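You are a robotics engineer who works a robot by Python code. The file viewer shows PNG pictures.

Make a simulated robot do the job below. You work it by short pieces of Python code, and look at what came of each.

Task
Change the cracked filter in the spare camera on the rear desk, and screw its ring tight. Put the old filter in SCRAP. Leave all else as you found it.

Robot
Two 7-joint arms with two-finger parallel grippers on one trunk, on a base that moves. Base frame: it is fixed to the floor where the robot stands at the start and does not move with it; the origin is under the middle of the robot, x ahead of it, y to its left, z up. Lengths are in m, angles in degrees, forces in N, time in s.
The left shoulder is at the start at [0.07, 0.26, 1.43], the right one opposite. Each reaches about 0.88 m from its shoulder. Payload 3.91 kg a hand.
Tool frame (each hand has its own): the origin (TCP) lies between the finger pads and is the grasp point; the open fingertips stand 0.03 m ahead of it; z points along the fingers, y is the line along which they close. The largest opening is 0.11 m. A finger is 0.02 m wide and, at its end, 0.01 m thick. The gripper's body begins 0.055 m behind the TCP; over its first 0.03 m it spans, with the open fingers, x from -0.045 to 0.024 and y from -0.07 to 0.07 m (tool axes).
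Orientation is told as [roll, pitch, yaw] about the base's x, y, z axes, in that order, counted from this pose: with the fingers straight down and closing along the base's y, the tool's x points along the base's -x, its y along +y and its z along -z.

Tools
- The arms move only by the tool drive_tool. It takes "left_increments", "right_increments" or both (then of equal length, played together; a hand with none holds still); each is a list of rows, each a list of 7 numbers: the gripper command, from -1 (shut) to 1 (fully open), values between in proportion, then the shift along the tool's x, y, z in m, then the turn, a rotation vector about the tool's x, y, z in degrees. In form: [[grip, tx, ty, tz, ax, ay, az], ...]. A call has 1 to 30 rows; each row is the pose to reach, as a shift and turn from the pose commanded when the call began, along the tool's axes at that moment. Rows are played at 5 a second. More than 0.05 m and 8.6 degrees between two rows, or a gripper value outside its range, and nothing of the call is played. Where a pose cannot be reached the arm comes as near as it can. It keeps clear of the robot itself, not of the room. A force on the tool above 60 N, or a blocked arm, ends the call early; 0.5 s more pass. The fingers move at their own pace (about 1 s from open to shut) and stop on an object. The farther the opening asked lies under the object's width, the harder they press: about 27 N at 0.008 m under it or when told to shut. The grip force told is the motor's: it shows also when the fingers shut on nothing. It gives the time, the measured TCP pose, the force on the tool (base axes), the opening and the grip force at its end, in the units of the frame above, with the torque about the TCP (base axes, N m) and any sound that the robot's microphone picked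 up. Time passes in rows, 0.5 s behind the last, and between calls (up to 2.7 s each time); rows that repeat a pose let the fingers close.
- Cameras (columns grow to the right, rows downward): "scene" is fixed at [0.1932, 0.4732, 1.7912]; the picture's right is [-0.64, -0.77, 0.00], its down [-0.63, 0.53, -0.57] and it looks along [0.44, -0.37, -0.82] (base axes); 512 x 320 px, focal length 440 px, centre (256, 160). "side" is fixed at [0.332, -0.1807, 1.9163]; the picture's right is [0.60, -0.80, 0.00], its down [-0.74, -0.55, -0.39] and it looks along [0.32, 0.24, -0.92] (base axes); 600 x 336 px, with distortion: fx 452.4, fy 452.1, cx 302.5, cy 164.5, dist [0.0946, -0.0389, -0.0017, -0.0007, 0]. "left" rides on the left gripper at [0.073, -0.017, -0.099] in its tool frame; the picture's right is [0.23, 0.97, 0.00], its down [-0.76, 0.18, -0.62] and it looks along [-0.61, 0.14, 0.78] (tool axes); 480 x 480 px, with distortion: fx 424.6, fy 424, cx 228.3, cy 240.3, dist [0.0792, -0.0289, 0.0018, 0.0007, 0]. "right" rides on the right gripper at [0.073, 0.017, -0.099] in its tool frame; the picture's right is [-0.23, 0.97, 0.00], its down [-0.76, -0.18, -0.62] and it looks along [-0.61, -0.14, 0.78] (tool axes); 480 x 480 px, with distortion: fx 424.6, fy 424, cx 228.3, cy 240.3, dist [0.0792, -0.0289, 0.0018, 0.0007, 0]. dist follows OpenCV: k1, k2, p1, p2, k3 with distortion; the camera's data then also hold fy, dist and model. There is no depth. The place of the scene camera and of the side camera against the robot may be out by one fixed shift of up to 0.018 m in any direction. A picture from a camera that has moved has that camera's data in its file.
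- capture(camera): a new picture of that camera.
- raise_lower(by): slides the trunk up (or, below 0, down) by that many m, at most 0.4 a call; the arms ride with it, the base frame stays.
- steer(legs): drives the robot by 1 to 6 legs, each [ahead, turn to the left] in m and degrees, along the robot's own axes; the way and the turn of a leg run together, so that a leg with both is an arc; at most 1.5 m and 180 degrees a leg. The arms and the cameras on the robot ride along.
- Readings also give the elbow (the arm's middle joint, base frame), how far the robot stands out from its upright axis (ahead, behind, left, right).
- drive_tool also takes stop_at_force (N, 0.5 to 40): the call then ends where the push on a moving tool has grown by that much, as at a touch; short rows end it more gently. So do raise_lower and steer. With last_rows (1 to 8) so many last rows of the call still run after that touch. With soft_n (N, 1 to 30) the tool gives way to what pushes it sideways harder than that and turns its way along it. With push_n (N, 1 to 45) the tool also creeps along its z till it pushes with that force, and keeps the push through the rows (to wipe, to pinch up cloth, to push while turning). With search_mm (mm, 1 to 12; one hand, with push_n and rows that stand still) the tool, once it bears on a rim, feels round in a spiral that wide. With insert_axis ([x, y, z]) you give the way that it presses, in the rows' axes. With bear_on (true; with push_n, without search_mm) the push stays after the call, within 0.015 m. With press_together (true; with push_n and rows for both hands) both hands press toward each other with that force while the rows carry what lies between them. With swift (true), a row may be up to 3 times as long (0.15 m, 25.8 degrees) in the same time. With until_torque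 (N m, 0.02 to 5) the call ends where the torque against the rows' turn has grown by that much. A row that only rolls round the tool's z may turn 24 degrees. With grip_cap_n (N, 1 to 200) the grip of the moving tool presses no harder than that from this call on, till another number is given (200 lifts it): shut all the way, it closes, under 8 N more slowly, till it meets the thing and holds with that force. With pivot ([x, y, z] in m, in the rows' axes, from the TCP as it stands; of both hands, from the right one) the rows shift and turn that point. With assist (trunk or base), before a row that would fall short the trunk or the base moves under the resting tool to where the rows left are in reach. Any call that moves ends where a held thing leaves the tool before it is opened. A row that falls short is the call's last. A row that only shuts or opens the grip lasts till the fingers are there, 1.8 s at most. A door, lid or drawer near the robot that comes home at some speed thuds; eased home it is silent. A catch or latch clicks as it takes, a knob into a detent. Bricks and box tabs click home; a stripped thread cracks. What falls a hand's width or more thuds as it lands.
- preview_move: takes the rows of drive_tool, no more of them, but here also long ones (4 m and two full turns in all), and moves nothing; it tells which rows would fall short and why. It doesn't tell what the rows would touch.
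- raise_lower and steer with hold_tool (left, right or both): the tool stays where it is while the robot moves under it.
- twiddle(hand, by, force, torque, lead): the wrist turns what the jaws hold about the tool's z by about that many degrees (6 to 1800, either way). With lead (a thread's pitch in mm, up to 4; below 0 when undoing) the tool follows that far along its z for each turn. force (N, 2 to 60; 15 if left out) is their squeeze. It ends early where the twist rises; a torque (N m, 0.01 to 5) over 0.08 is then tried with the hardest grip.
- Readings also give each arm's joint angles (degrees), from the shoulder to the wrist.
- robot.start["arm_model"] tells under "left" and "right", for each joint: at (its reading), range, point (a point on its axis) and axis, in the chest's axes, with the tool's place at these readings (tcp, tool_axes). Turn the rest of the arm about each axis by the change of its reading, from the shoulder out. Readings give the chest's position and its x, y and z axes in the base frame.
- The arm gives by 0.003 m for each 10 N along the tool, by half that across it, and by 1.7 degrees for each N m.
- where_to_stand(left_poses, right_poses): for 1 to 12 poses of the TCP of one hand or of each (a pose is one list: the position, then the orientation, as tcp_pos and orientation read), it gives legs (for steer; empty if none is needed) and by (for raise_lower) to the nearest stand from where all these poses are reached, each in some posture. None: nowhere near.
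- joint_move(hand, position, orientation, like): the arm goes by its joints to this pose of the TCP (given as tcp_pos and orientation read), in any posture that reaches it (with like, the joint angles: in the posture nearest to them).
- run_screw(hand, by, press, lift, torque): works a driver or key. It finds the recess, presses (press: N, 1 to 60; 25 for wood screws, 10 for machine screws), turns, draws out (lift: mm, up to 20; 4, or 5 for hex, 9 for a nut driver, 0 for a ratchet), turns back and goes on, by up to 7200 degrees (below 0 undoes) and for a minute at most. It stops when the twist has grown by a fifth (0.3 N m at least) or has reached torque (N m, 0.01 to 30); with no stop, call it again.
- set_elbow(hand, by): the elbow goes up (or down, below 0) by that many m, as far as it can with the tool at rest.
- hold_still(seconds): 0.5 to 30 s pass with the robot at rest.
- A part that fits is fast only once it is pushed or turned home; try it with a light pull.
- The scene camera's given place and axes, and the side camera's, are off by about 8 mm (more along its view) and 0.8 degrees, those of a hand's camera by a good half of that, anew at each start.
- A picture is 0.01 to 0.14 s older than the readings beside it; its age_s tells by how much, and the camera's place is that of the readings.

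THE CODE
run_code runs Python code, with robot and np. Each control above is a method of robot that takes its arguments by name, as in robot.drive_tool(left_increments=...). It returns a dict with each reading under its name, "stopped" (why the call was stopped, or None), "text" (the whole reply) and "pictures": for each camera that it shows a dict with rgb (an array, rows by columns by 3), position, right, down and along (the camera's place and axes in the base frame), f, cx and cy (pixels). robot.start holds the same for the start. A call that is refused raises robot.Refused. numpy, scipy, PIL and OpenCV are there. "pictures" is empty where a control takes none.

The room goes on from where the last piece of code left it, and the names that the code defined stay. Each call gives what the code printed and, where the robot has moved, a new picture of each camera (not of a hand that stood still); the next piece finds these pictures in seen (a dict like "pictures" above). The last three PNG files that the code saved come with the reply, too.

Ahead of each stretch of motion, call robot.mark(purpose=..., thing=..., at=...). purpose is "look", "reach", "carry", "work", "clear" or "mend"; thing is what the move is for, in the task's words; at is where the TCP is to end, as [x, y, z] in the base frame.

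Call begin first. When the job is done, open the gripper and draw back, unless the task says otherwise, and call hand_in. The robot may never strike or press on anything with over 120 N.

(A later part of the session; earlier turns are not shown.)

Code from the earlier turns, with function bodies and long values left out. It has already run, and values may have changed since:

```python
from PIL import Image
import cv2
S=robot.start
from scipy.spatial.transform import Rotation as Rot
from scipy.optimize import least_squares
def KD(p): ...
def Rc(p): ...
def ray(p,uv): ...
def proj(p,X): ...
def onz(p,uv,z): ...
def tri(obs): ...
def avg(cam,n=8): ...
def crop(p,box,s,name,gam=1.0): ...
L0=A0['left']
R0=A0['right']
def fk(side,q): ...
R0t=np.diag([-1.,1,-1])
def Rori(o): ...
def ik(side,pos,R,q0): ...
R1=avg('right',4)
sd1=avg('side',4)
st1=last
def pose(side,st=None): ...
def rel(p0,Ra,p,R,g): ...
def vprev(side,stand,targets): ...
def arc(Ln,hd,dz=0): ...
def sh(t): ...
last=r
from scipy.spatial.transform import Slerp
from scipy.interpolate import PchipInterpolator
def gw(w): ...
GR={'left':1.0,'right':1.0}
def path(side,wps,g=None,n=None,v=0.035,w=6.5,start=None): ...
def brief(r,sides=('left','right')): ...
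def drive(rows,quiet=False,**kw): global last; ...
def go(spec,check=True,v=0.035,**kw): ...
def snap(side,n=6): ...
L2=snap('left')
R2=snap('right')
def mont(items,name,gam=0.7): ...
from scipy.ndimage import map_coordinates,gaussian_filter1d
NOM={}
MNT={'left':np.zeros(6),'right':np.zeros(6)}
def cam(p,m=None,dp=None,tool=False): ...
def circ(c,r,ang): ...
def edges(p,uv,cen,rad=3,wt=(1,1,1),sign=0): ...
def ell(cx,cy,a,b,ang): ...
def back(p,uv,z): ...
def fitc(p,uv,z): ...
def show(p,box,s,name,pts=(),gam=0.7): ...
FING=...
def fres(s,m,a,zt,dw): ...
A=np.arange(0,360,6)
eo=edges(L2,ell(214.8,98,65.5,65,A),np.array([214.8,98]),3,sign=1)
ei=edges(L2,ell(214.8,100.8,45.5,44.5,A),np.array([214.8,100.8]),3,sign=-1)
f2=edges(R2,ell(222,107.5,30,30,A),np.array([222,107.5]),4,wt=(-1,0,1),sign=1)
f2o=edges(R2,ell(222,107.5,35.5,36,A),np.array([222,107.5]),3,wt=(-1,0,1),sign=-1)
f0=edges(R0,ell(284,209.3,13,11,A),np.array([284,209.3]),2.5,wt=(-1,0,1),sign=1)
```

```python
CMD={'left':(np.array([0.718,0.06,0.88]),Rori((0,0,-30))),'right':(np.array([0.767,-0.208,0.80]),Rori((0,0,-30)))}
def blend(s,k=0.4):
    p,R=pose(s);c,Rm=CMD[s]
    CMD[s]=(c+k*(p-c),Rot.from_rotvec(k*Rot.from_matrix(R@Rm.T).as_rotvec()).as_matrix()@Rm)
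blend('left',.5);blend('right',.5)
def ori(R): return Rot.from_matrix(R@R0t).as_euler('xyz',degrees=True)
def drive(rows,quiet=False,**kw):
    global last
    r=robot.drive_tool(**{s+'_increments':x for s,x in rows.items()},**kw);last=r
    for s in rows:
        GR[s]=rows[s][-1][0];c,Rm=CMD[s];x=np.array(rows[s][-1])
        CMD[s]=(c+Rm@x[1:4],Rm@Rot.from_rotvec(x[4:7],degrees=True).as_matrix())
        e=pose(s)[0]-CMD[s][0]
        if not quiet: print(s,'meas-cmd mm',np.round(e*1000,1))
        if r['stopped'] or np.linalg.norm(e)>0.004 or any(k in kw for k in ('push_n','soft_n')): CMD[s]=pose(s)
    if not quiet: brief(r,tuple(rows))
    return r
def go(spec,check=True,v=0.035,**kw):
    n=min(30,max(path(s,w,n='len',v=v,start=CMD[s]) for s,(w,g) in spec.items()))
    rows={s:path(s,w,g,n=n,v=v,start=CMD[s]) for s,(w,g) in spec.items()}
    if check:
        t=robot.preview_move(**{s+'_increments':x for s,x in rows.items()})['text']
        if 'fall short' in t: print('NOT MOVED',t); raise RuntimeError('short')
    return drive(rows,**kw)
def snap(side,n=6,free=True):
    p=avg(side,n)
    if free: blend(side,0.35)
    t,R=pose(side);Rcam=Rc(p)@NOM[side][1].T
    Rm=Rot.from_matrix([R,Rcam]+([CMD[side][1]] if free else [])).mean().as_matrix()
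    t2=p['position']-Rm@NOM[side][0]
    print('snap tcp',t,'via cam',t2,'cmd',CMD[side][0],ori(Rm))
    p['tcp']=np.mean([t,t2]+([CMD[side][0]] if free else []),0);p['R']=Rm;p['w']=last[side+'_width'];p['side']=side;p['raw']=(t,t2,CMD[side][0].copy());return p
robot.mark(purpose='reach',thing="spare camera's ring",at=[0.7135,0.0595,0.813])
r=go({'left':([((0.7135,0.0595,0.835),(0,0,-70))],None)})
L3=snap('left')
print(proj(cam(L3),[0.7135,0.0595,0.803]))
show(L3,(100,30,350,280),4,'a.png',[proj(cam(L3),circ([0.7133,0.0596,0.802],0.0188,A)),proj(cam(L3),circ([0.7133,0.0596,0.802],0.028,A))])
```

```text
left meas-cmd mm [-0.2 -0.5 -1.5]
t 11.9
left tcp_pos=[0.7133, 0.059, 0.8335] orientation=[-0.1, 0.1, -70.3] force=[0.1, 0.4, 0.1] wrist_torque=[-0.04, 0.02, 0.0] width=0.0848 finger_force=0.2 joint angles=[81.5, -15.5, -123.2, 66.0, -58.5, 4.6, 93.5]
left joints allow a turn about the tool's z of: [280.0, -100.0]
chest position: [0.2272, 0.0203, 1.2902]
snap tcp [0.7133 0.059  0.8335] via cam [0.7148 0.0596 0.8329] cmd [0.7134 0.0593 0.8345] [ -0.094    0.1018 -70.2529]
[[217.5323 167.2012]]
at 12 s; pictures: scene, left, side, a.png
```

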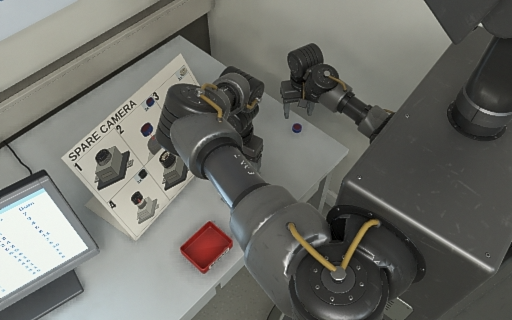

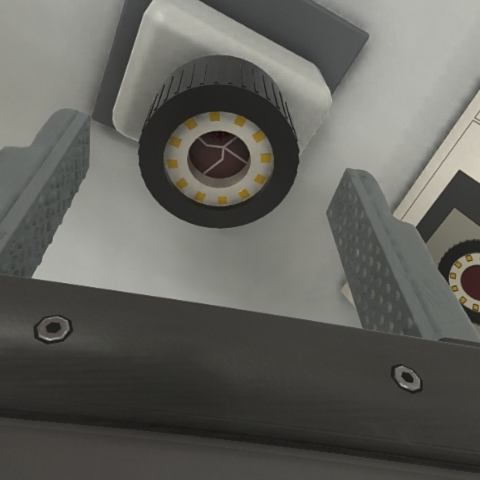

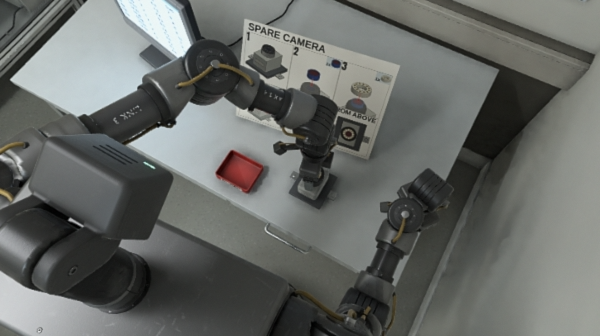

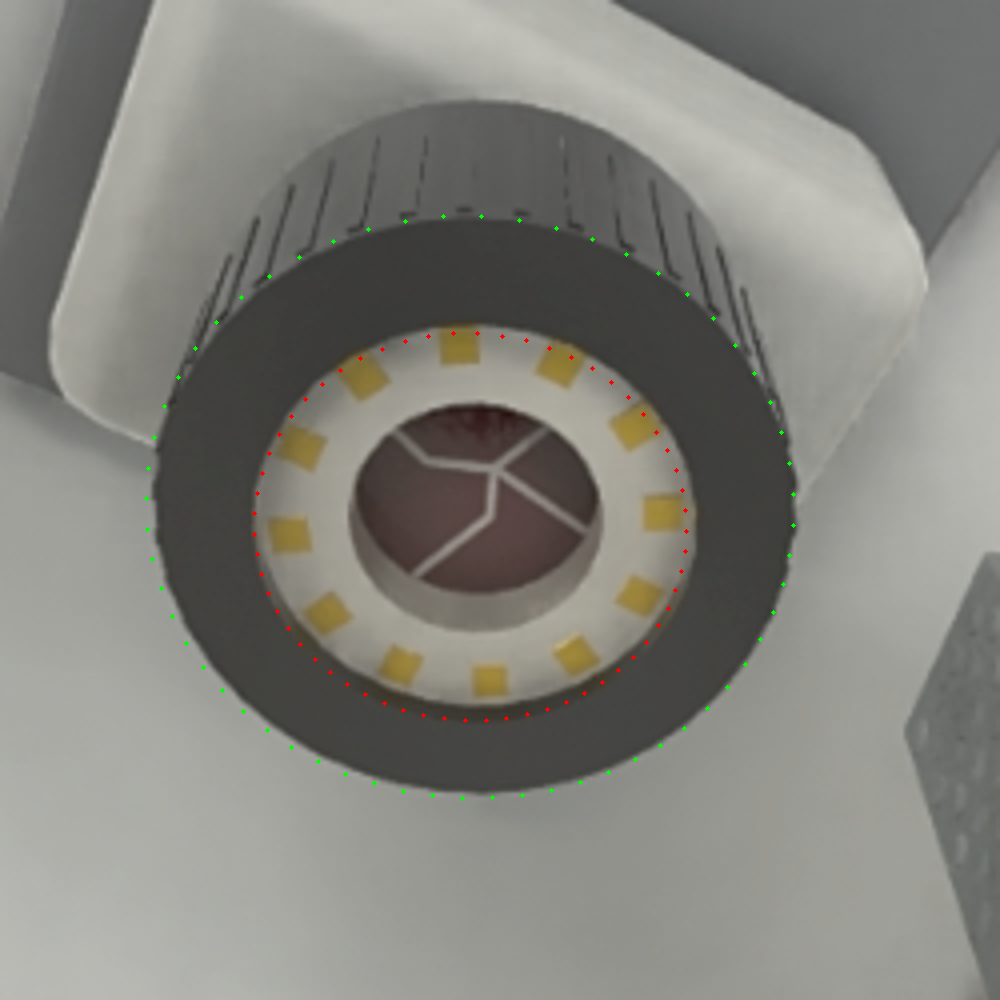

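```python
from scipy import ndimage as ndi
def dots(p,cen,rmax):
    a=p['rgb'].astype(float);y=(a[...,0]+a[...,1])/2-a[...,2];y=y/(a.sum(2)/3+20)
    yy,xx=np.mgrid[:480,:480];m=np.hypot(xx-cen[0],yy-cen[1])<rmax
    th=0.55*y[m].max();lab,n=ndi.label((y>th)&m);o=[]
    for i in range(1,n+1):
        if (lab==i).sum()>12: o.append(ndi.center_of_mass(lab==i)[::-1])
    return np.array(o)
def sortd(p,d,z):
    X=back(cam(p),d,z);c=X.mean(0);a=np.degrees(np.arctan2(*(X-c)[:,1::-1].T))%360;i=np.argsort(a);return d[i],a[i],c
d2,a2,c2=sortd(L2,dots(L2,(215,100),55),0.799);d3,a3,c3=sortd(L3,dots(L3,(219,158),65),0.799);print(a2,a3,c2,c3)
def dotX(c,r,ph): return circ(c,r,ph+30*np.arange(12))
def res(x):
    m=x[:6];o=[fres('left',m,*x[6:9]),m[:3]/0.003,m[3:]/0.006,[(x[7]-0.03)/0.0007,x[8]/0.001]]
    for k,(p,d) in enumerate([(L2,d2),(L3,d3)]):
        dp=x[14+6*k:20+6*k];o+=[((proj(cam(p,m,dp),dotX(x[9:12],x[12],x[13]*1000))-d)/0.3).ravel(),dp[:3]/0.0005,dp[3:]/0.0015]
    return np.concatenate(o)
r=least_squares(res,np.r_[MNT['left'],0.0097,0.03,0.001,c3,0.016,a3[0]/1000,np.zeros(12)],x_scale=0.001)
print(r.x[:14]*1000,r.x[14:]*1000,np.std(r.fun));print(np.sqrt(np.diag(np.linalg.inv(r.jac.T@r.jac)))[:14]*1000)
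MNT['left']=r.x[:6];AX=r.x[9:12].copy();c3_=cam(L3,None,r.x[20:26]);c2_=cam(L2,None,r.x[14:20])
Ab=np.arange(30,150,5);At=np.arange(240,300,4)
eo3=edges(L3,proj(c3_,circ([AX[0],AX[1],0.802],0.0277,A)),np.array([219,158.]),3,sign=1)
for z in (0.798,0.800,0.802,0.804): print(z,fitc(c3_,eo3,z),fitc(c2_,eo,z))
for z in (0.765,0.77,0.775): print(z,np.linalg.norm(back(c3_,[(219.5,54.3)],z)[0,:2]-AX[:2]),np.linalg.norm(back(c2_,[(215,14.5)],z)[0,:2]-AX[:2]))
print('crack',tri([(c2_,(95+565/4.5-.5,431/4.5-.5)),(c3_,(100+497/4-.5,30+469/4-.5))]))
```

```text
[  7.1594  37.0181  67.0102  96.8736 126.8261 157.155  186.8881 216.9597
 246.7934 276.9028 306.847  337.067 ] [  6.5034  36.5677  66.4185  96.2558 126.7564 156.4729 186.2583 216.4128
 246.2953 276.4159 306.6361 336.3673] [0.714  0.0593 0.799 ] [0.7135 0.06   0.799 ]
[ -0.5503   4.1972  -2.6984  -1.624   -3.9939   5.1623   9.6885  30.1443
   1.3165 714.4272  58.9273 797.58    16.8735   6.6683] [-0.2902 -0.048  -0.226   0.1689  0.0657 -1.4613  0.2902  0.048   0.226
 -0.3183  0.0741  1.4612] 0.5279787144776018
[0.7598 0.679  1.1822 3.5494 3.9585 2.1466 0.1001 0.6838 0.3779 0.7176
 0.6778 2.0555 0.2171 0.1408]
0.798 (array([0.7151, 0.0577, 0.0287]), 0.129) (array([0.7152, 0.0586, 0.0287]), 0.358)
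0.8 (array([0.7146, 0.0586, 0.0283]), 0.127) (array([0.7145, 0.0589, 0.0284]), 0.354)
0.802 (array([0.7141, 0.0596, 0.0279]), 0.125) (array([0.7138, 0.0592, 0.0281]), 0.35)
0.804 (array([0.7135, 0.0605, 0.0275]), 0.123) (array([0.7131, 0.0595, 0.0278]), 0.346)
0.765 0.02713732347213334 0.02732556560337177
0.77 0.02850611717989207 0.028326583701198255
0.775 0.029875185774182533 0.02932817799562246
crack (array([0.7153, 0.0609, 0.7889]), [0.0001, 0.0001])
at 12 s; pictures: none, as the robot has not moved
```

```python
def grip(s,g,n=2,**kw): return drive({s:[[g,0,0,0,0,0,0]]*n},**kw)
r=go({'left':([((0.7143,0.0589,0.810),(0,0,-70))],gw(0.072))},v=0.015)
r=grip('left',-1,2,grip_cap_n=25)
L4=snap('left')
show(L4,(80,60,380,320),3.5,'a.png',[proj(cam(L4),dotX(AX,0.01687,6.67)),proj(cam(L4),circ([AX[0],AX[1],0.8005],0.0282,A))])
```

```text
left meas-cmd mm [-0.5  0.5  0.5]
t 13.0
left tcp_pos=[0.7138, 0.0594, 0.8105] orientation=[-0.2, 0.1, -69.8] force=[0.3, -0.3, 0.3] wrist_torque=[-0.02, 0.01, 0.01] width=0.0715 finger_force=0.2 joint angles=[76.9, -15.8, -121.5, 60.3, -59.9, 2.2, 89.1]
left joints allow a turn about the tool's z of: [280.0, -110.0]
chest position: [0.2274, 0.0205, 1.2904]
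left meas-cmd mm [-0.9  0.3  0.6]
t 14.1
left tcp_pos=[0.7134, 0.0592, 0.8106] orientation=[-0.2, 0.0, -70.0] force=[-2.9, -1.7, 0.6] wrist_torque=[-0.03, 0.01, -0.02] width=0.0543 finger_force=26.9 joint angles=[76.9, -15.7, -121.4, 60.5, -59.7, 2.1, 89.0]
left_mean force: [-0.93, -0.87, 0.19]
right_mean force: [0.19, -0.01, 0.15]
left joints allow a turn about the tool's z of: [280.0, -110.0]
chest position: [0.2269, 0.0203, 1.2904]
snap tcp [0.7134 0.0592 0.8106] via cam [0.7153 0.0589 0.8097] cmd [0.714  0.059  0.8102] [ -0.1665   0.0178 -69.9905]
at 14 s; pictures: scene, left, side, a.png
```

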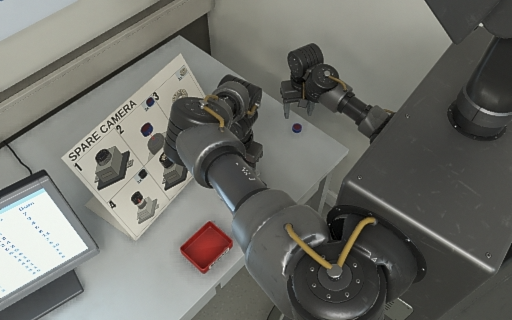

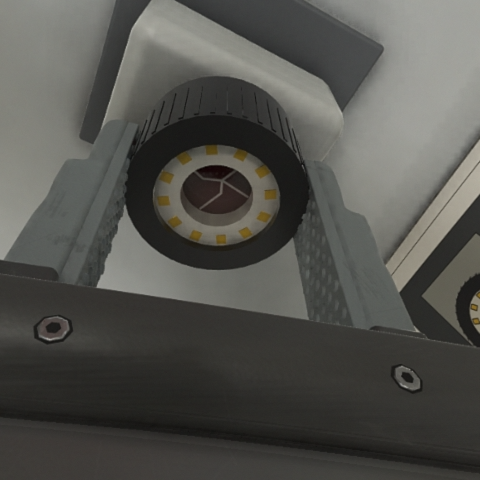

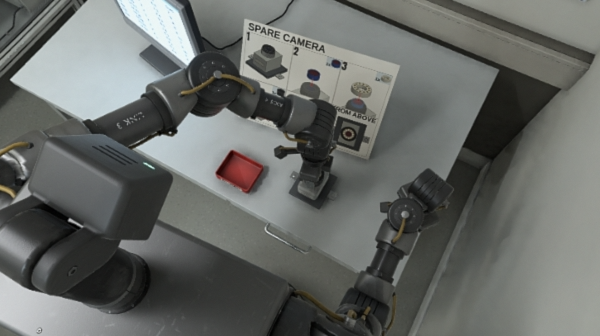

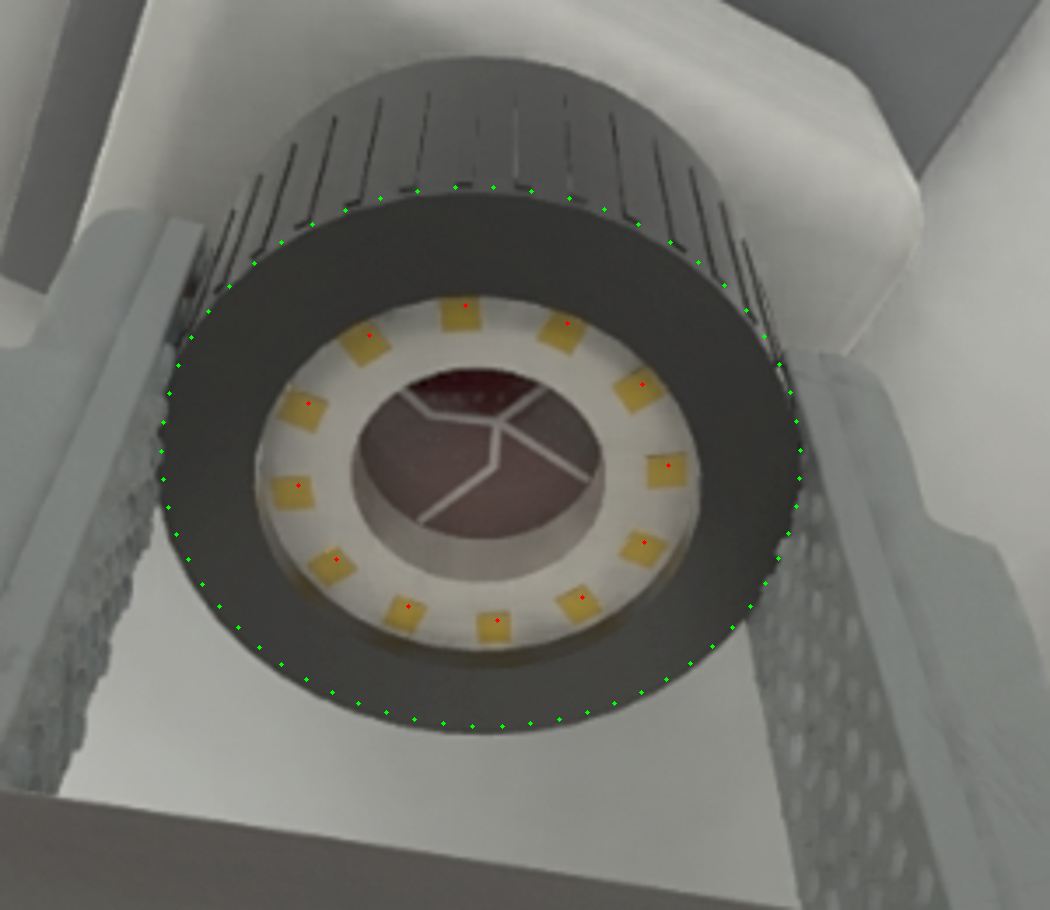

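```python
robot.mark(purpose='work',thing="spare camera's ring",at=[0.714,0.059,0.816])
r=robot.twiddle(hand='left',by=-1080,force=25,torque=1.2,lead=-2);last=r;print(r['text'])
CMD['left']=pose('left')
```

```text
time_s: 56.0
left_tcp_pos: [0.7155, 0.0589, 0.8212]
left_orientation: [-0.4, -0.1, -68.1]
left_force: [0.2, -0.4, 0.2]
left_wrist_torque: [-0.03, -0.02, -0.01]
left_width: 0.0543
left_finger_force: 26.9
left_joint angles: [67.7, -12.1, -96.5, 55.3, -76.0, -16.5, 77.2]
left_elbow: [0.5961, 0.2495, 1.1478]
right_tcp_pos: [0.7668, -0.2074, 0.7993]
right_orientation: [0.3, 0.0, -30.0]
right_force: [-0.3, 0.4, 1.0]
right_wrist_torque: [0.01, 0.0, 0.01]
right_width: 0.0598
right_finger_force: 0.1
right_joint angles: [12.6, 5.8, 1.2, 93.9, 19.0, -107.2, 20.7]
right_elbow: [0.4647, -0.2359, 0.9266]
trunk travel left (down, up): [-0.8, 0.14]
robot x, y, heading: [0.228, 0.0232, 11.2]
stands out: [0.568, 0.284, 0.327, 0.389]
chest position: [0.2273, 0.0206, 1.2899]
chest axes: [[0.9806, 0.196, -0.0002], [-0.196, 0.9806, 0.0002], [0.0003, -0.0001, 1.0]]
fingers rolled: -1080.0
strokes: 8
stopped: it has come off its thread and is still held
at 56 s; pictures: scene, left, side
```

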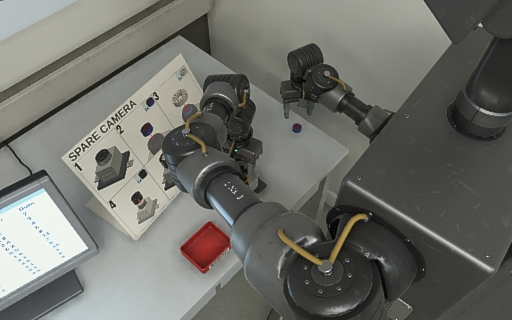

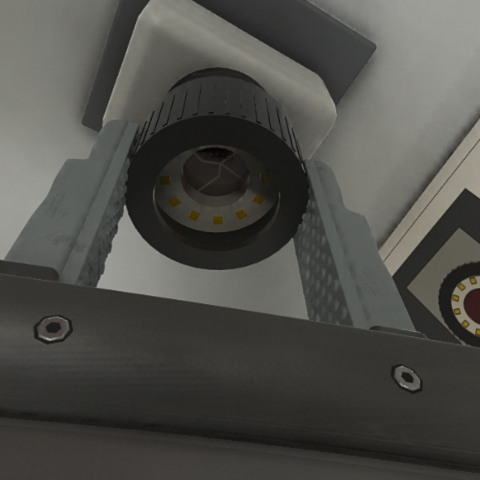

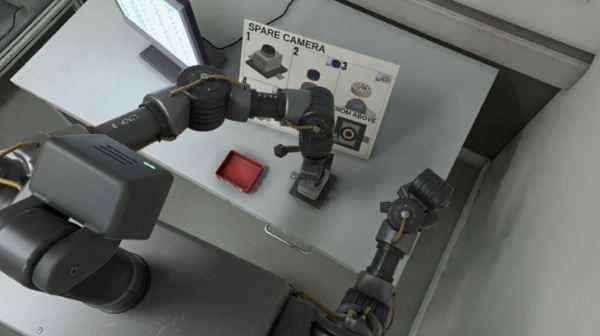

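```python
L5=snap('left',free=False)
Hd=np.eye(3)
def toolcam(p):
    q=dict(p);q['tcp']=np.zeros(3);q['R']=R0t;return cam(q)
for p in (L4,L5):
    tc=toolcam(p);e=edges(p,proj(tc,circ([0,0,-0.0095],0.028,A)),np.array([217,192.]),3,sign=1);print(fitc(tc,e,-0.0095))
sdc=dict(sd1);sdc['cx']=sd1['cx']-2.6;sdc['cy']=sd1['cy']-1.5
xs=np.arange(0.95,0.5,-0.0005);ys=np.arange(0.45,-0.1,-0.0005);XX,YY=np.meshgrid(xs,ys,indexing='ij')
uv=proj(sdc,np.c_[XX.ravel(),YY.ravel(),np.full(XX.size,0.703)]).reshape(*XX.shape,2).astype(np.float32)
im=cv2.remap(sd1['rgb'],uv[...,0],uv[...,1],cv2.INTER_CUBIC)
for x in np.arange(0.55,0.95,0.05): i=int((0.95-x)*2000);im[i]=200;cv2.putText(im,'%.2f'%x,(0,i),0,0.5,(255,255,0))
for y in np.arange(-0.05,0.45,0.05): j=int((0.45-y)*2000);im[:,j]=200;cv2.putText(im,'%.2f'%y,(j,15),0,0.5,(255,255,0))
Image.fromarray(im).save('a.png')
robot.mark(purpose='carry',thing="spare camera's ring",at=[0.725,0.28,0.743])
c=CMD['left'][0]
r=go({'left':([((c[0]-0.0005,c[1],0.858),(0,0,-68))],-1)},v=0.012,stop_at_force=10)
L6=snap('left')
```

```text
snap tcp [0.7155 0.0589 0.8212] via cam [0.7152 0.0598 0.8199] cmd [0.7155 0.0589 0.8212] [ -0.4037  -0.0013 -68.011 ]
(array([0.0009, 0.0001, 0.0285]), 0.31)
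(array([0.0009, 0.0001, 0.0285]), 0.369)
left meas-cmd mm [-2.2 -0.1  0. ]
t 57.9
left tcp_pos=[0.7128, 0.0588, 0.858] orientation=[0.2, 0.2, -67.9] force=[0.2, -0.5, -0.6] wrist_torque=[0.01, 0.03, 0.02] width=0.0543 finger_force=27.3 joint angles=[75.0, -11.4, -102.7, 64.1, -75.1, -9.2, 86.6]
left joints allow a turn about the tool's z of: [280.0, -90.0]
chest position: [0.2272, 0.0205, 1.2905]
snap tcp [0.7128 0.0588 0.858 ] via cam [0.7145 0.0596 0.8579] cmd [0.7142 0.0589 0.858 ] [  0.1403   0.1302 -67.927 ]
at 58 s; pictures: scene, left, side, a.png
```

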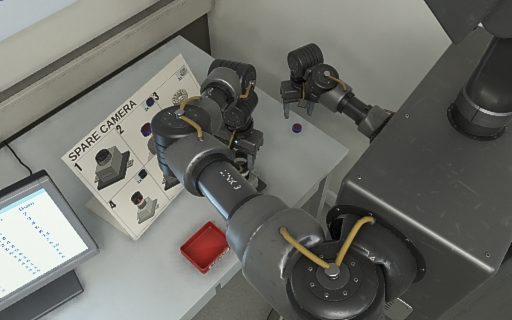

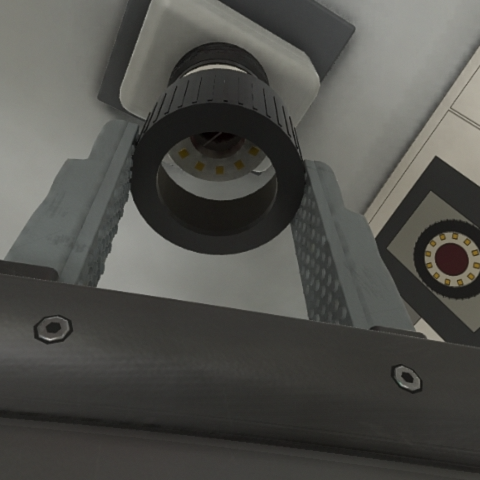

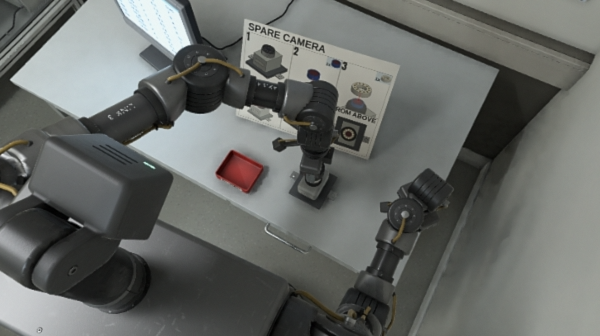

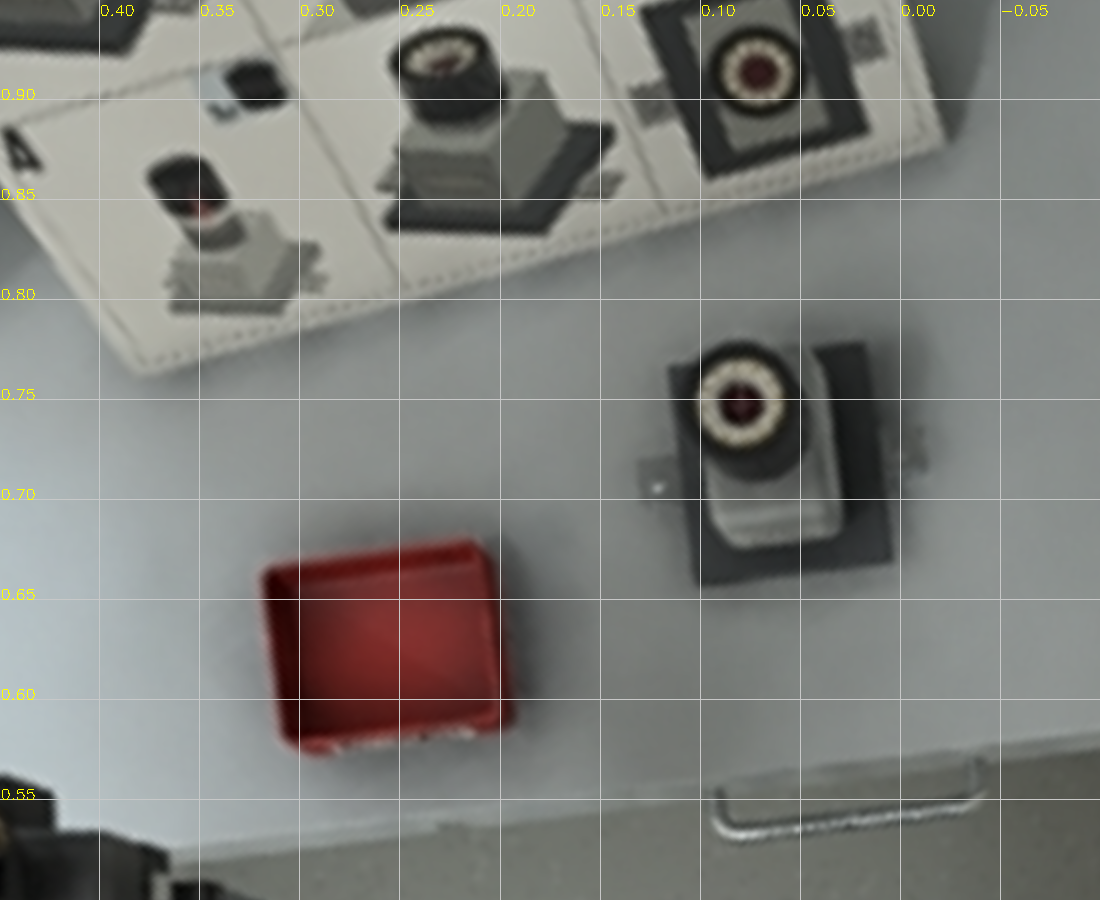

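```python
def circ3(x,r,ang):
    a=np.radians(ang);R=cv2.Rodrigues(np.array([x[3],x[4],0.]))[0];return np.array(x[:3])+(r*np.c_[np.cos(a),np.sin(a),0*a])@R.T
def cres(c,uv,x,r,dz=0):
    K,D=KD(c);n=cv2.undistortPoints(np.array(uv,float).reshape(-1,1,2),K,D)[:,0];d=np.c_[n,np.ones(len(n))]@Rc(c).T
    nz=cv2.Rodrigues(np.array([x[3],x[4],0.]))[0][:,2];o=c['position'];cc=np.array(x[:3])+dz*nz
    X=o+d*(((cc-o)@nz)/(d@nz))[:,None];return (np.linalg.norm(X-cc,axis=1)-r)*1000
def fit3(c,sets,x0,tilt=True):
    f=lambda x:np.concatenate([cres(c,uv,x,r,dz) for uv,r,dz in sets]+[np.array(x[3:5])*(0 if tilt else 1e4)])
    r=least_squares(f,np.r_[x0,0,0],loss='cauchy',f_scale=0.1,x_scale=[.001]*3+[.03]*2)
    return np.r_[r.x[:3]*1000,np.degrees(r.x[3:])].round(2),round(float(np.median(np.abs(r.fun))),3),r.x
def ringfit(p,z,c=None,x0=None,name=None):
    c=c or toolcam(p);x=np.r_[x0 if x0 is not None else [0,0,z],0,0]
    for rad in (5,2):
        cen=proj(c,x[:3])[0];e=edges(p,proj(c,circ3(x,0.028,np.arange(0,360,3))),cen,rad,sign=1);o=fit3(c,[(e,0.028,0)],x[:3],False);x=o[2]
    print(o[:2],fit3(c,[(e,0.028,0)],x[:3])[:2])
    if name: show(p,(100,30,340,280),4,name,[e,proj(c,circ3(x-np.array([0,0,0.0315,0,0]),0.028,np.arange(110,230,6)))],gam=0.55)
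    return x
ringfit(L4,-0.009);ringfit(L5,-0.009,name='a.png');ringfit(L6,-0.015,name='b.png')
```

```text
(array([-0.32, -0.17, -7.56,  0.  , -0.  ]), 0.042) (array([-0.25, -0.18, -7.67,  0.12, -0.12]), 0.035)
(array([-0.24, -0.16, -7.66,  0.  , -0.  ]), 0.05) (array([-0.15, -0.2 , -7.82,  0.31, -0.15]), 0.029)
(array([ -0.72,  -0.07, -15.29,   0.  ,  -0.  ]), 0.117) (array([ -0.42,  -0.25, -15.73,   1.17,  -0.26]), 0.042)
at 58 s; pictures: a.png, b.png
```

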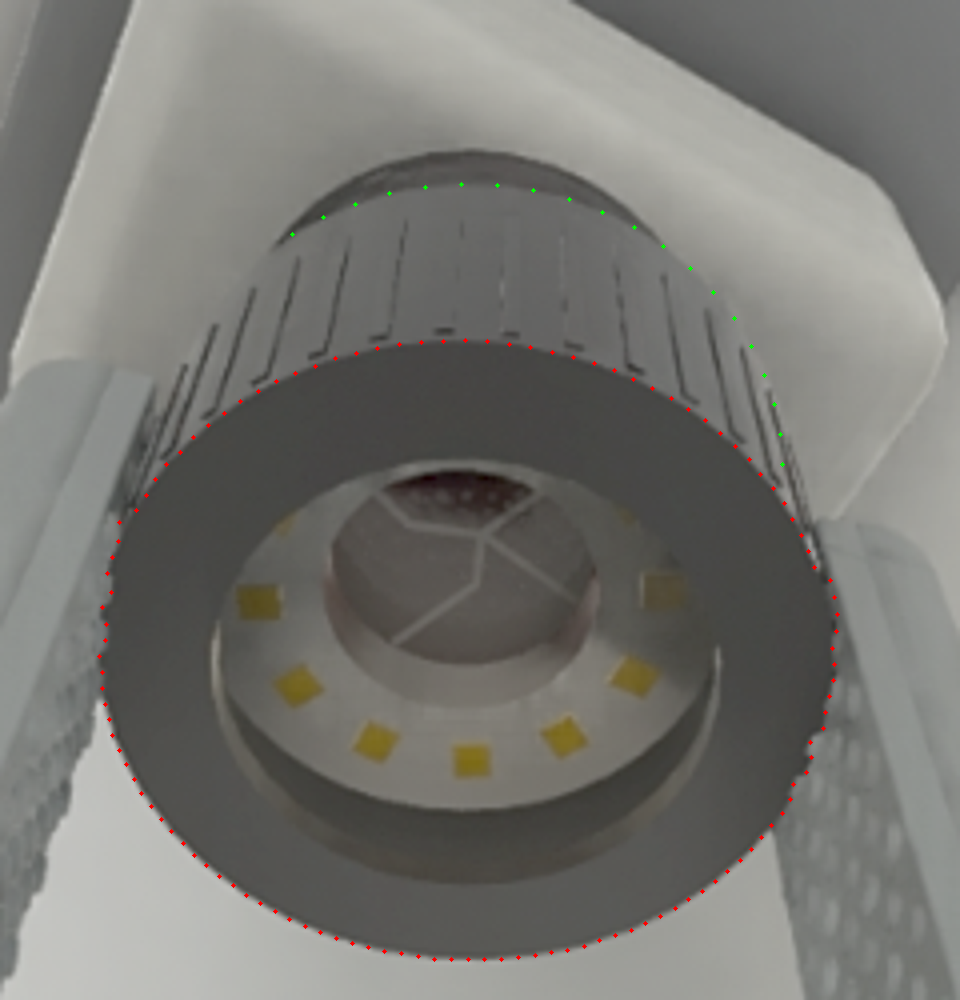

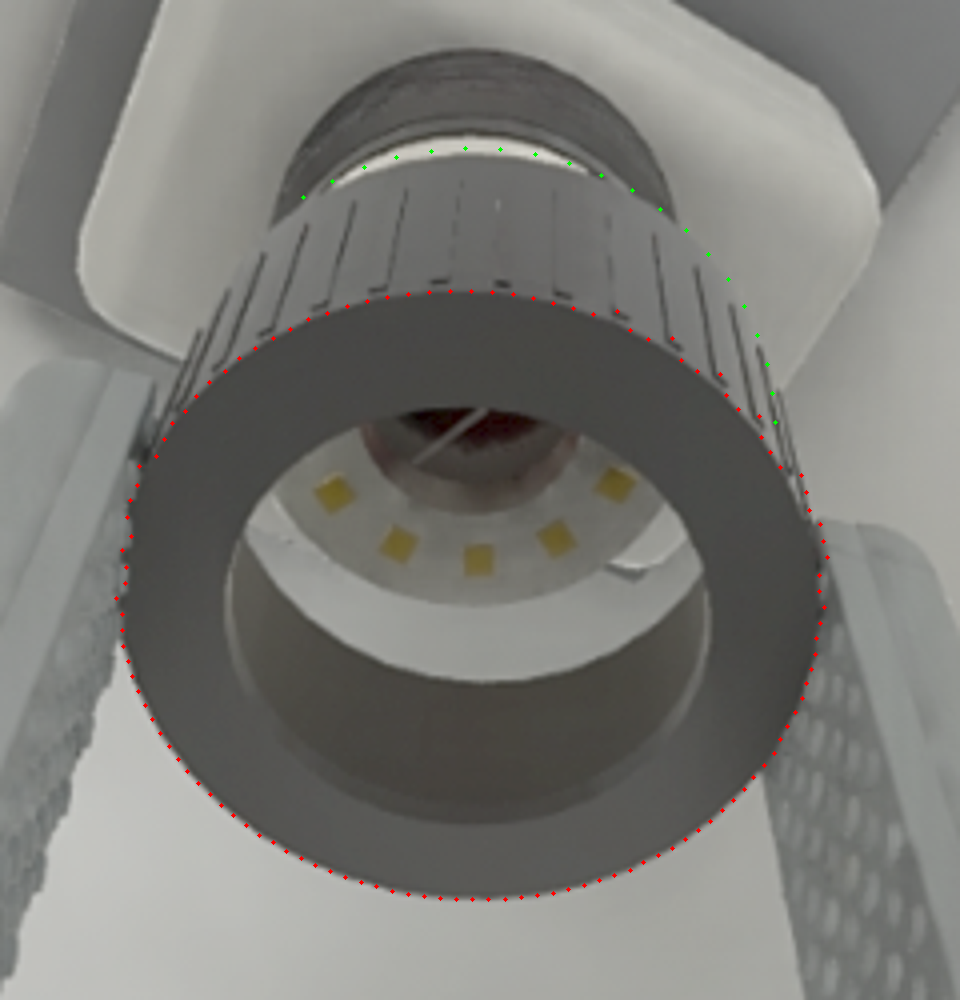

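```python
r=go({'left':([((0.665,0.105,0.858),(0,0,-68)),((0.622,0.133,0.815),(0,0,-68)),((0.62,0.135,0.765),(0,0,-68))],-1)})
L7=snap('left',3);x=ringfit(L7,-0.015)
def line(s,d,n,g=None,**kw):
    c,Rm=CMD[s];g=GR[s] if g is None else g
    return drive({s:[rel(c,Rm,c+np.array(d)*k/n,Rm,g) for k in range(1,n+1)]},**kw)
if abs(x[2]+0.0153)<0.002:
    r=line('left',(0,0,-0.02),10,stop_at_force=3)
```

```text
left meas-cmd mm [ 1.1 -1.5  0.4]
t 59.9
left tcp_pos=[0.6211, 0.1335, 0.7654] orientation=[0.2, 0.2, -67.9] force=[0.6, 0.1, 0.5] wrist_torque=[0.01, 0.04, 0.02] width=0.0543 finger_force=27.4 joint angles=[67.9, 1.6, -114.0, 85.4, -64.0, -20.2, 94.6]
left joints allow a turn about the tool's z of: [280.0, -90.0]
chest position: [0.2273, 0.0204, 1.2903]
snap tcp [0.6211 0.1335 0.7654] via cam [0.6204 0.1347 0.7657] cmd [0.6204 0.1345 0.7651] [  0.1311   0.2164 -67.9701]
(array([ -0.72,  -0.09, -15.31,   0.  ,  -0.  ]), 0.13) (array([ -0.43,  -0.27, -15.69,   1.19,  -0.28]), 0.05)
left meas-cmd mm [-0.5  1.3  7.1]
t 62.0
left tcp_pos=[0.6199, 0.1358, 0.7522] orientation=[0.1, 0.2, -67.9] force=[-0.9, -0.1, 0.4] wrist_torque=[0.03, 0.03, -0.01] width=0.0543 finger_force=27.4 joint angles=[66.6, 1.5, -114.6, 83.1, -62.6, -20.4, 92.6]
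left joints allow a turn about the tool's z of: [280.0, -90.0]
chest position: [0.2272, 0.0206, 1.2902]
stopped in row 8 (left hand): the force on the tool changed by as much as was asked; the commanded pose now lies on the row's line, as far along as the tool got
at 62 s; pictures: scene, left, side
```

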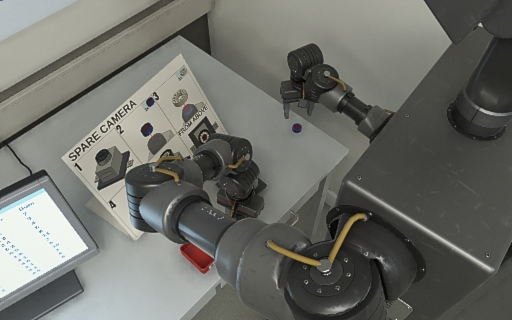

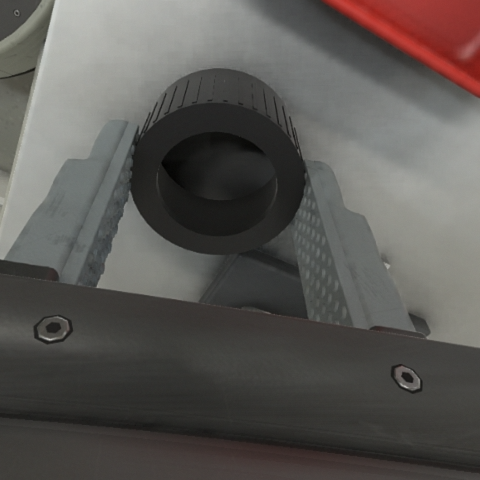

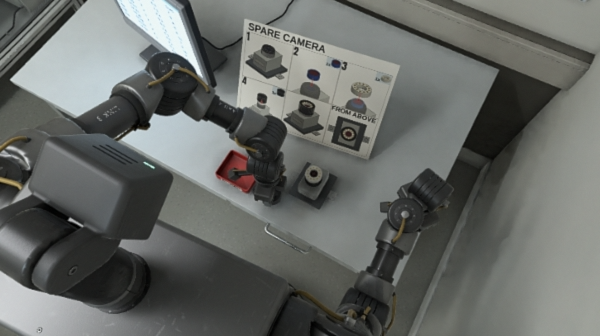

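```python
L8=snap('left',3,free=False);ringfit(L8,-0.015)
RINGP=np.array([0.6202,0.1350,0.7522]);CMD['left']=(RINGP.copy(),Rori((0.05,0.15,-68)))
robot.mark(purpose='clear',thing="spare camera's ring",at=[0.62,0.135,0.80])
r=grip('left',gw(0.072),1,quiet=True)
L9=snap('left',3);ringfit(L9,-0.015)
robot.mark(purpose='reach',thing="lamp ring over the cracked filter",at=[0.7143,0.0589,0.82])
r=go({'left':([((0.62,0.135,0.785),(0,0,-68)),((0.645,0.115,0.845),(0,0,-50)),((0.7143,0.0589,0.845),(0,0,-5))],None)})
L10=snap('left')
show(L10,(110,30,330,250),4.5,'a.png',[proj(cam(L10),dotX(AX,0.01687,6.67))])
```

```text
snap tcp [0.6199 0.1358 0.7522] via cam [0.6206 0.1361 0.7518] cmd [0.6199 0.1358 0.7522] [  0.0601   0.2258 -67.9628]
(array([ -0.76,  -0.09, -15.26,   0.  ,  -0.  ]), 0.134) (array([ -0.44,  -0.26, -15.69,   1.16,  -0.29]), 0.05)
snap tcp [0.62   0.1358 0.752 ] via cam [0.6207 0.1361 0.7518] cmd [0.6201 0.1353 0.7521] [  0.0657   0.2085 -67.9591]
(array([ -0.48,  -0.54, -16.03,  -0.  ,  -0.  ]), 0.048) (array([ -0.42,  -0.51, -16.15,  -0.09,  -0.16]), 0.035)
left meas-cmd mm [-0.8  0.4 -1.6]
t 66.3
left tcp_pos=[0.7135, 0.0593, 0.8434] orientation=[0.0, 0.2, -5.2] force=[0.8, 0.3, 0.1] wrist_torque=[-0.02, 0.02, -0.01] width=0.0722 finger_force=0.0 joint angles=[74.5, -12.0, -104.8, 62.6, -72.9, -8.1, 148.8]
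left joints allow a turn about the tool's z of: [350.0, -30.0]
chest position: [0.2272, 0.0206, 1.29]
snap tcp [0.7135 0.0593 0.8434] via cam [0.7136 0.0588 0.845 ] cmd [0.714  0.059  0.8444] [ 0.0077  0.1944 -5.1121]
at 66 s; pictures: scene, left, side, a.png
```

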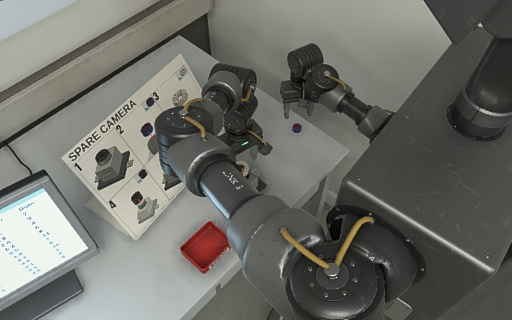

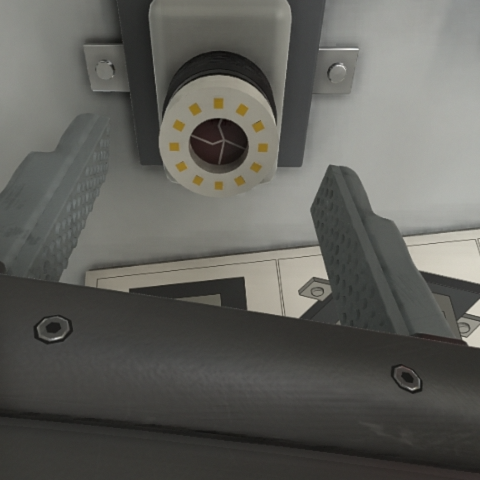

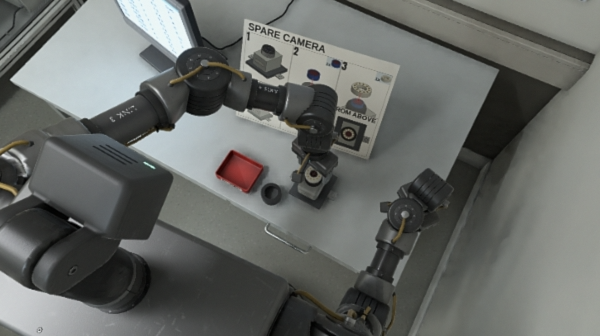

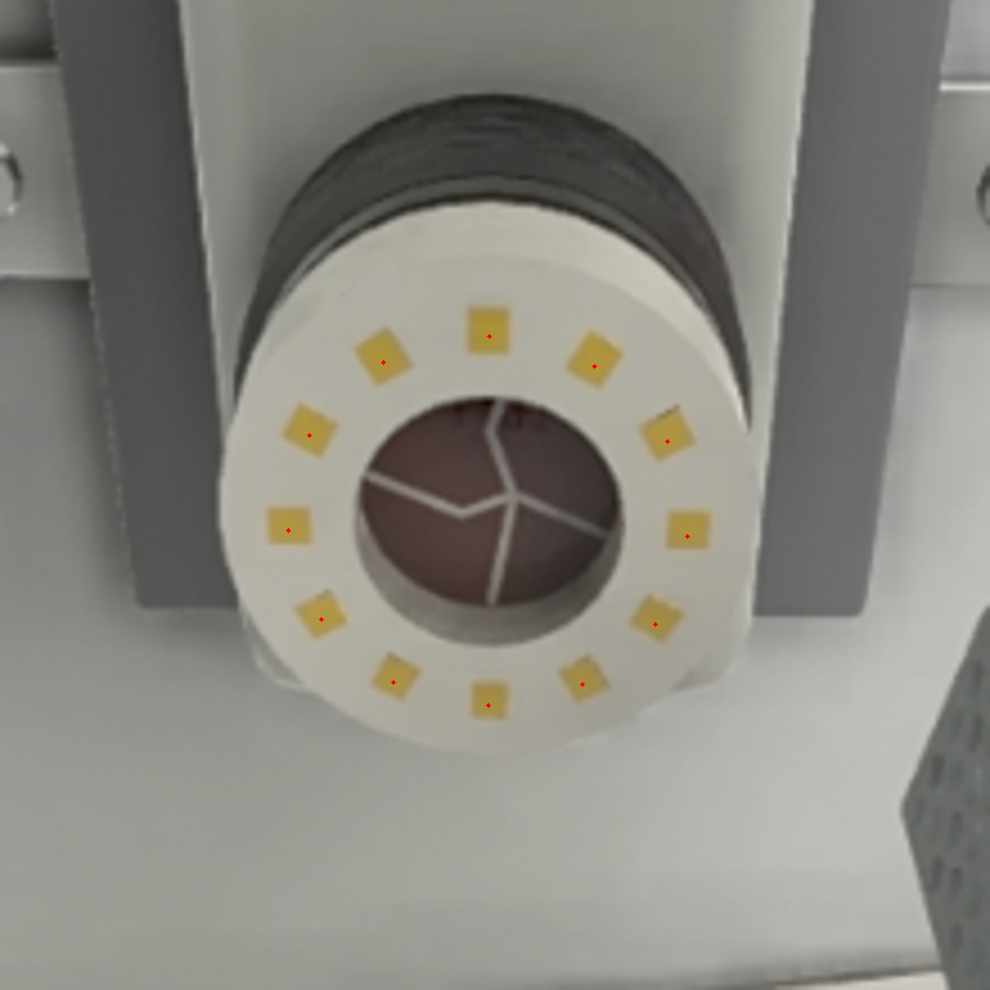

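```python
d4,a4,_=sortd(L4,dots(L4,(217,195),70),0.798);d10,a10,_=sortd(L10,dots(L10,(219,145),60),0.798);print(a4[:3],a10[:3],len(d4),len(d10))
V=[(L2,d2),(L3,d3),(L4,d4),(L10,d10)]
def res(x):
    m=x[:6];o=[fres('left',m,*x[6:9]),m[:3]/0.003,m[3:]/0.006,[(x[7]-0.03)/0.0003,x[8]/0.001]]
    for k,(p,d) in enumerate(V):
        dp=x[14+6*k:20+6*k];o+=[((proj(cam(p,m,dp),dotX(x[9:12],x[12],x[13]*1000))-d)/0.25).ravel(),dp[:3]/0.0005,dp[3:]/0.0015]
    return np.concatenate(o)
r=least_squares(res,np.r_[MNT['left'],0.0097,0.03,0.001,AX,0.0168,6.6/1000,np.zeros(6*len(V))],x_scale=0.001)
print(r.x[:14]*1000,'\n',r.x[14:].reshape(-1,6)*1000,np.std(r.fun));print(np.sqrt(np.diag(np.linalg.inv(r.jac.T@r.jac)))[:14]*1000)
MNT['left']=r.x[:6];AX=r.x[9:12].copy();RD=r.x[12];c10=cam(L10,None,r.x[32:38])
def px(u,v): return (110+u/4.5-.5,30+v/4.5-.5)
def rad(c,uv,z): return np.linalg.norm(back(c,[uv],z)[0,:2]-AX[:2])
from scipy.optimize import brentq
zt=AX[2]
ro=np.mean([rad(c10,px(220,500),zt),rad(c10,px(760,510),zt)]);ri=np.mean([rad(c10,px(355,520),zt),rad(c10,px(625,520),zt)])
print('outer',ro,rad(c10,px(490,256),zt),rad(c10,px(490,753),zt),'inner',ri,rad(c10,px(490,396),zt),rad(c10,px(490,646),zt))
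print('outer bottom z',brentq(lambda z:rad(c10,px(490,201),z)-ro,0.76,0.80),'inner bottom z',brentq(lambda z:rad(c10,px(490,606),z)-ri,0.77,0.80))
for rb in (0.023,0.024,0.025): print(rb,[brentq(lambda z:rad(c10,px(490,v),z)-rb,0.73,0.81) for v in (193,176,94)])
ringfit(L4,-0.009);ringfit(L9,-0.016)
show(L10,(150,40,290,130),8,'a.png',gam=0.5)
```

```text
[ 7.1706 37.204  66.9499] [ 6.6084 36.8832 67.1613] 12 12
[ -0.4382   4.1279  -2.3057  -2.1725  -6.3035   4.8992   9.6729  30.0221
   1.1894 714.0944  58.986  798.5126  16.763    6.8143] 
 [[-0.4434 -0.0507 -0.3445  0.0762  0.2361 -0.9569]
 [ 0.1402 -0.1627  0.3914 -0.4951  0.4055  2.8339]
 [ 0.0131  0.1426 -0.477  -0.2779 -0.2611 -0.69  ]
 [ 0.29    0.0708  0.4301  0.3984  0.0475 -1.1893]] 0.623085599936598
[0.6039 0.4853 0.9495 2.4838 2.6191 1.7659 0.0942 0.2987 0.3434 0.434
 0.3569 1.005  0.1326 0.1059]
outer 0.022564738820455496 0.022515240298637298 0.02239172222594142 inner 0.01133366199268562 0.01149819642132161 0.011242238015717393
outer bottom z 0.7859377044589702 inner bottom z 0.7911436198026895
0.023 [0.7853371039084351, 0.7810144963979779, 0.7573367106458181]
0.024 [0.7885302064169684, 0.7842939359224645, 0.7610904255692396]
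0.025 [0.7917228989248695, 0.7875728878560226, 0.7648430658403403]
(array([-0.24, -0.16, -7.66,  0.  , -0.  ]), 0.044) (array([-0.13, -0.17, -7.86,  0.15, -0.23]), 0.04)
(array([ -0.38,  -0.54, -16.14,  -0.  ,  -0.  ]), 0.062) (array([ -0.27,  -0.5 , -16.36,  -0.03,  -0.28]), 0.036)
at 66 s; pictures: a.png
```

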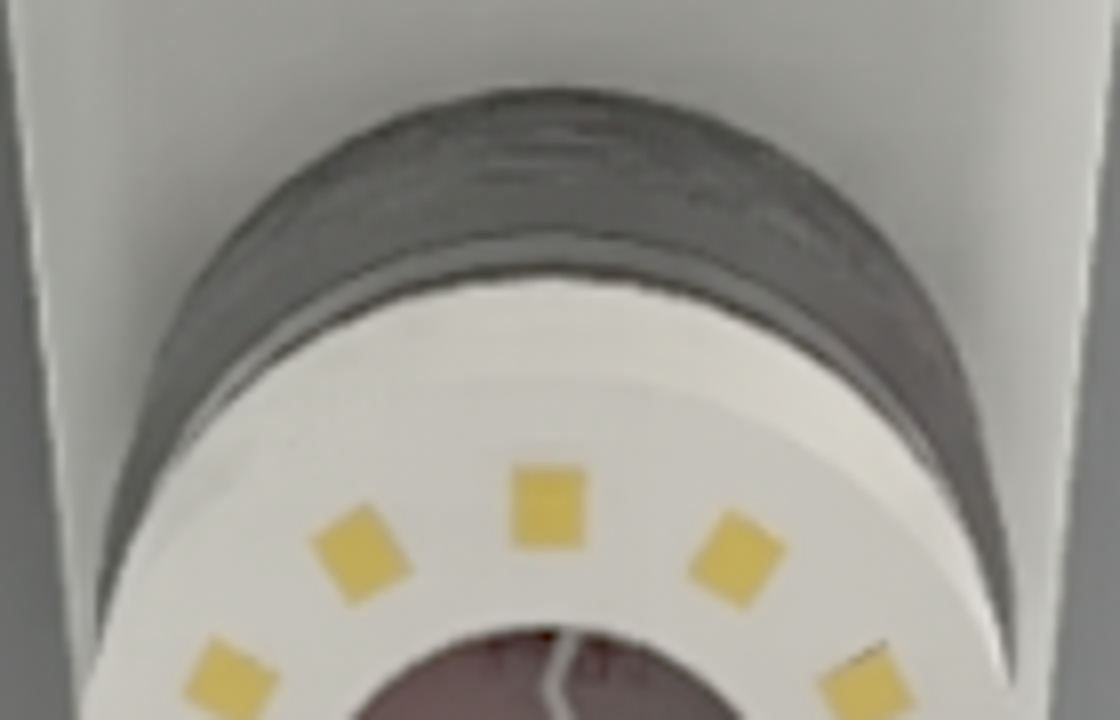

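```python
oL=(0,0,-5)
r=go({'left':([((AX[0],AX[1],0.8195),oL)],gw(0.058))},v=0.015)
r=grip('left',-1,2,grip_cap_n=12)
L11=snap('left')
def ledfit(p,c=None,z=-0.021,xy=(0,0)):
    c=c or toolcam(p);cen=proj(c,[xy[0],xy[1],z])[0];d=dots(p,cen,70);X=back(c,d,z);m=X.mean(0)
    a=np.degrees(np.arctan2(X[:,1]-m[1],X[:,0]-m[0]));k=np.round((a-a[0])/30)*30
    f=lambda x:(proj(c,circ3(x,RD,x[5]+k))-d).ravel()
    r1=least_squares(f,np.r_[m,0,0,a[0]],x_scale=[.001]*3+[.03]*2+[1])
    r2=least_squares(lambda x:f(np.r_[x[:3],0,0,x[3]]),np.r_[m,a[0]],x_scale=[.001]*3+[1])
    print('LED',len(d),(r2.x[:3]*1000).round(2),round(r2.x[3]%30,1),round(np.std(r2.fun),2),'| tilt',(r1.x[:3]*1000).round(2),np.degrees(r1.x[3:5]).round(2),round(np.std(r1.fun),2));return r2.x
ledfit(L11);ledfit(L11,cam(L11),AX[2],AX[:2])
```

```text
left meas-cmd mm [1.  0.4 1.1]
t 67.5
left tcp_pos=[0.7151, 0.0594, 0.8206] orientation=[0.0, 0.3, -5.2] force=[0.0, -0.6, 0.0] wrist_torque=[0.01, -0.04, 0.0] width=0.0574 finger_force=0.0 joint angles=[71.9, -13.1, -106.6, 58.1, -70.5, -8.3, 145.8]
left joints allow a turn about the tool's z of: [340.0, -40.0]
chest position: [0.2273, 0.0205, 1.29]
left meas-cmd mm [1.2 0.9 1.1]
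t 69.1
left tcp_pos=[0.7153, 0.0599, 0.8206] orientation=[-0.2, -0.1, -4.9] force=[-0.3, -0.4, -0.1] wrist_torque=[-0.02, -0.03, 0.03] width=0.0437 finger_force=10.3 joint angles=[71.9, -12.7, -106.3, 58.7, -70.3, -8.9, 146.3]
left_mean force: [0.15, 0.15, 0.02]
right_mean force: [-0.12, -0.13, -0.03]
left joints allow a turn about the tool's z of: [340.0, -40.0]
chest position: [0.2273, 0.0205, 1.29]
snap tcp [0.7153 0.0599 0.8206] via cam [0.7149 0.0595 0.8194] cmd [0.7145 0.0593 0.8199] [-0.1209 -0.0458 -4.8715]
LED 12 [ -1.28  -0.23 -20.98] 11.8 0.15 | tilt [ -1.21  -0.22 -21.12] [ 0.22 -0.22] 0.14
LED 12 [713.63  59.41 799.  ] 6.9 0.14 | tilt [713.71  59.41 798.85] [ 0.07 -0.27] 0.14
at 69 s; pictures: scene, left, side
```

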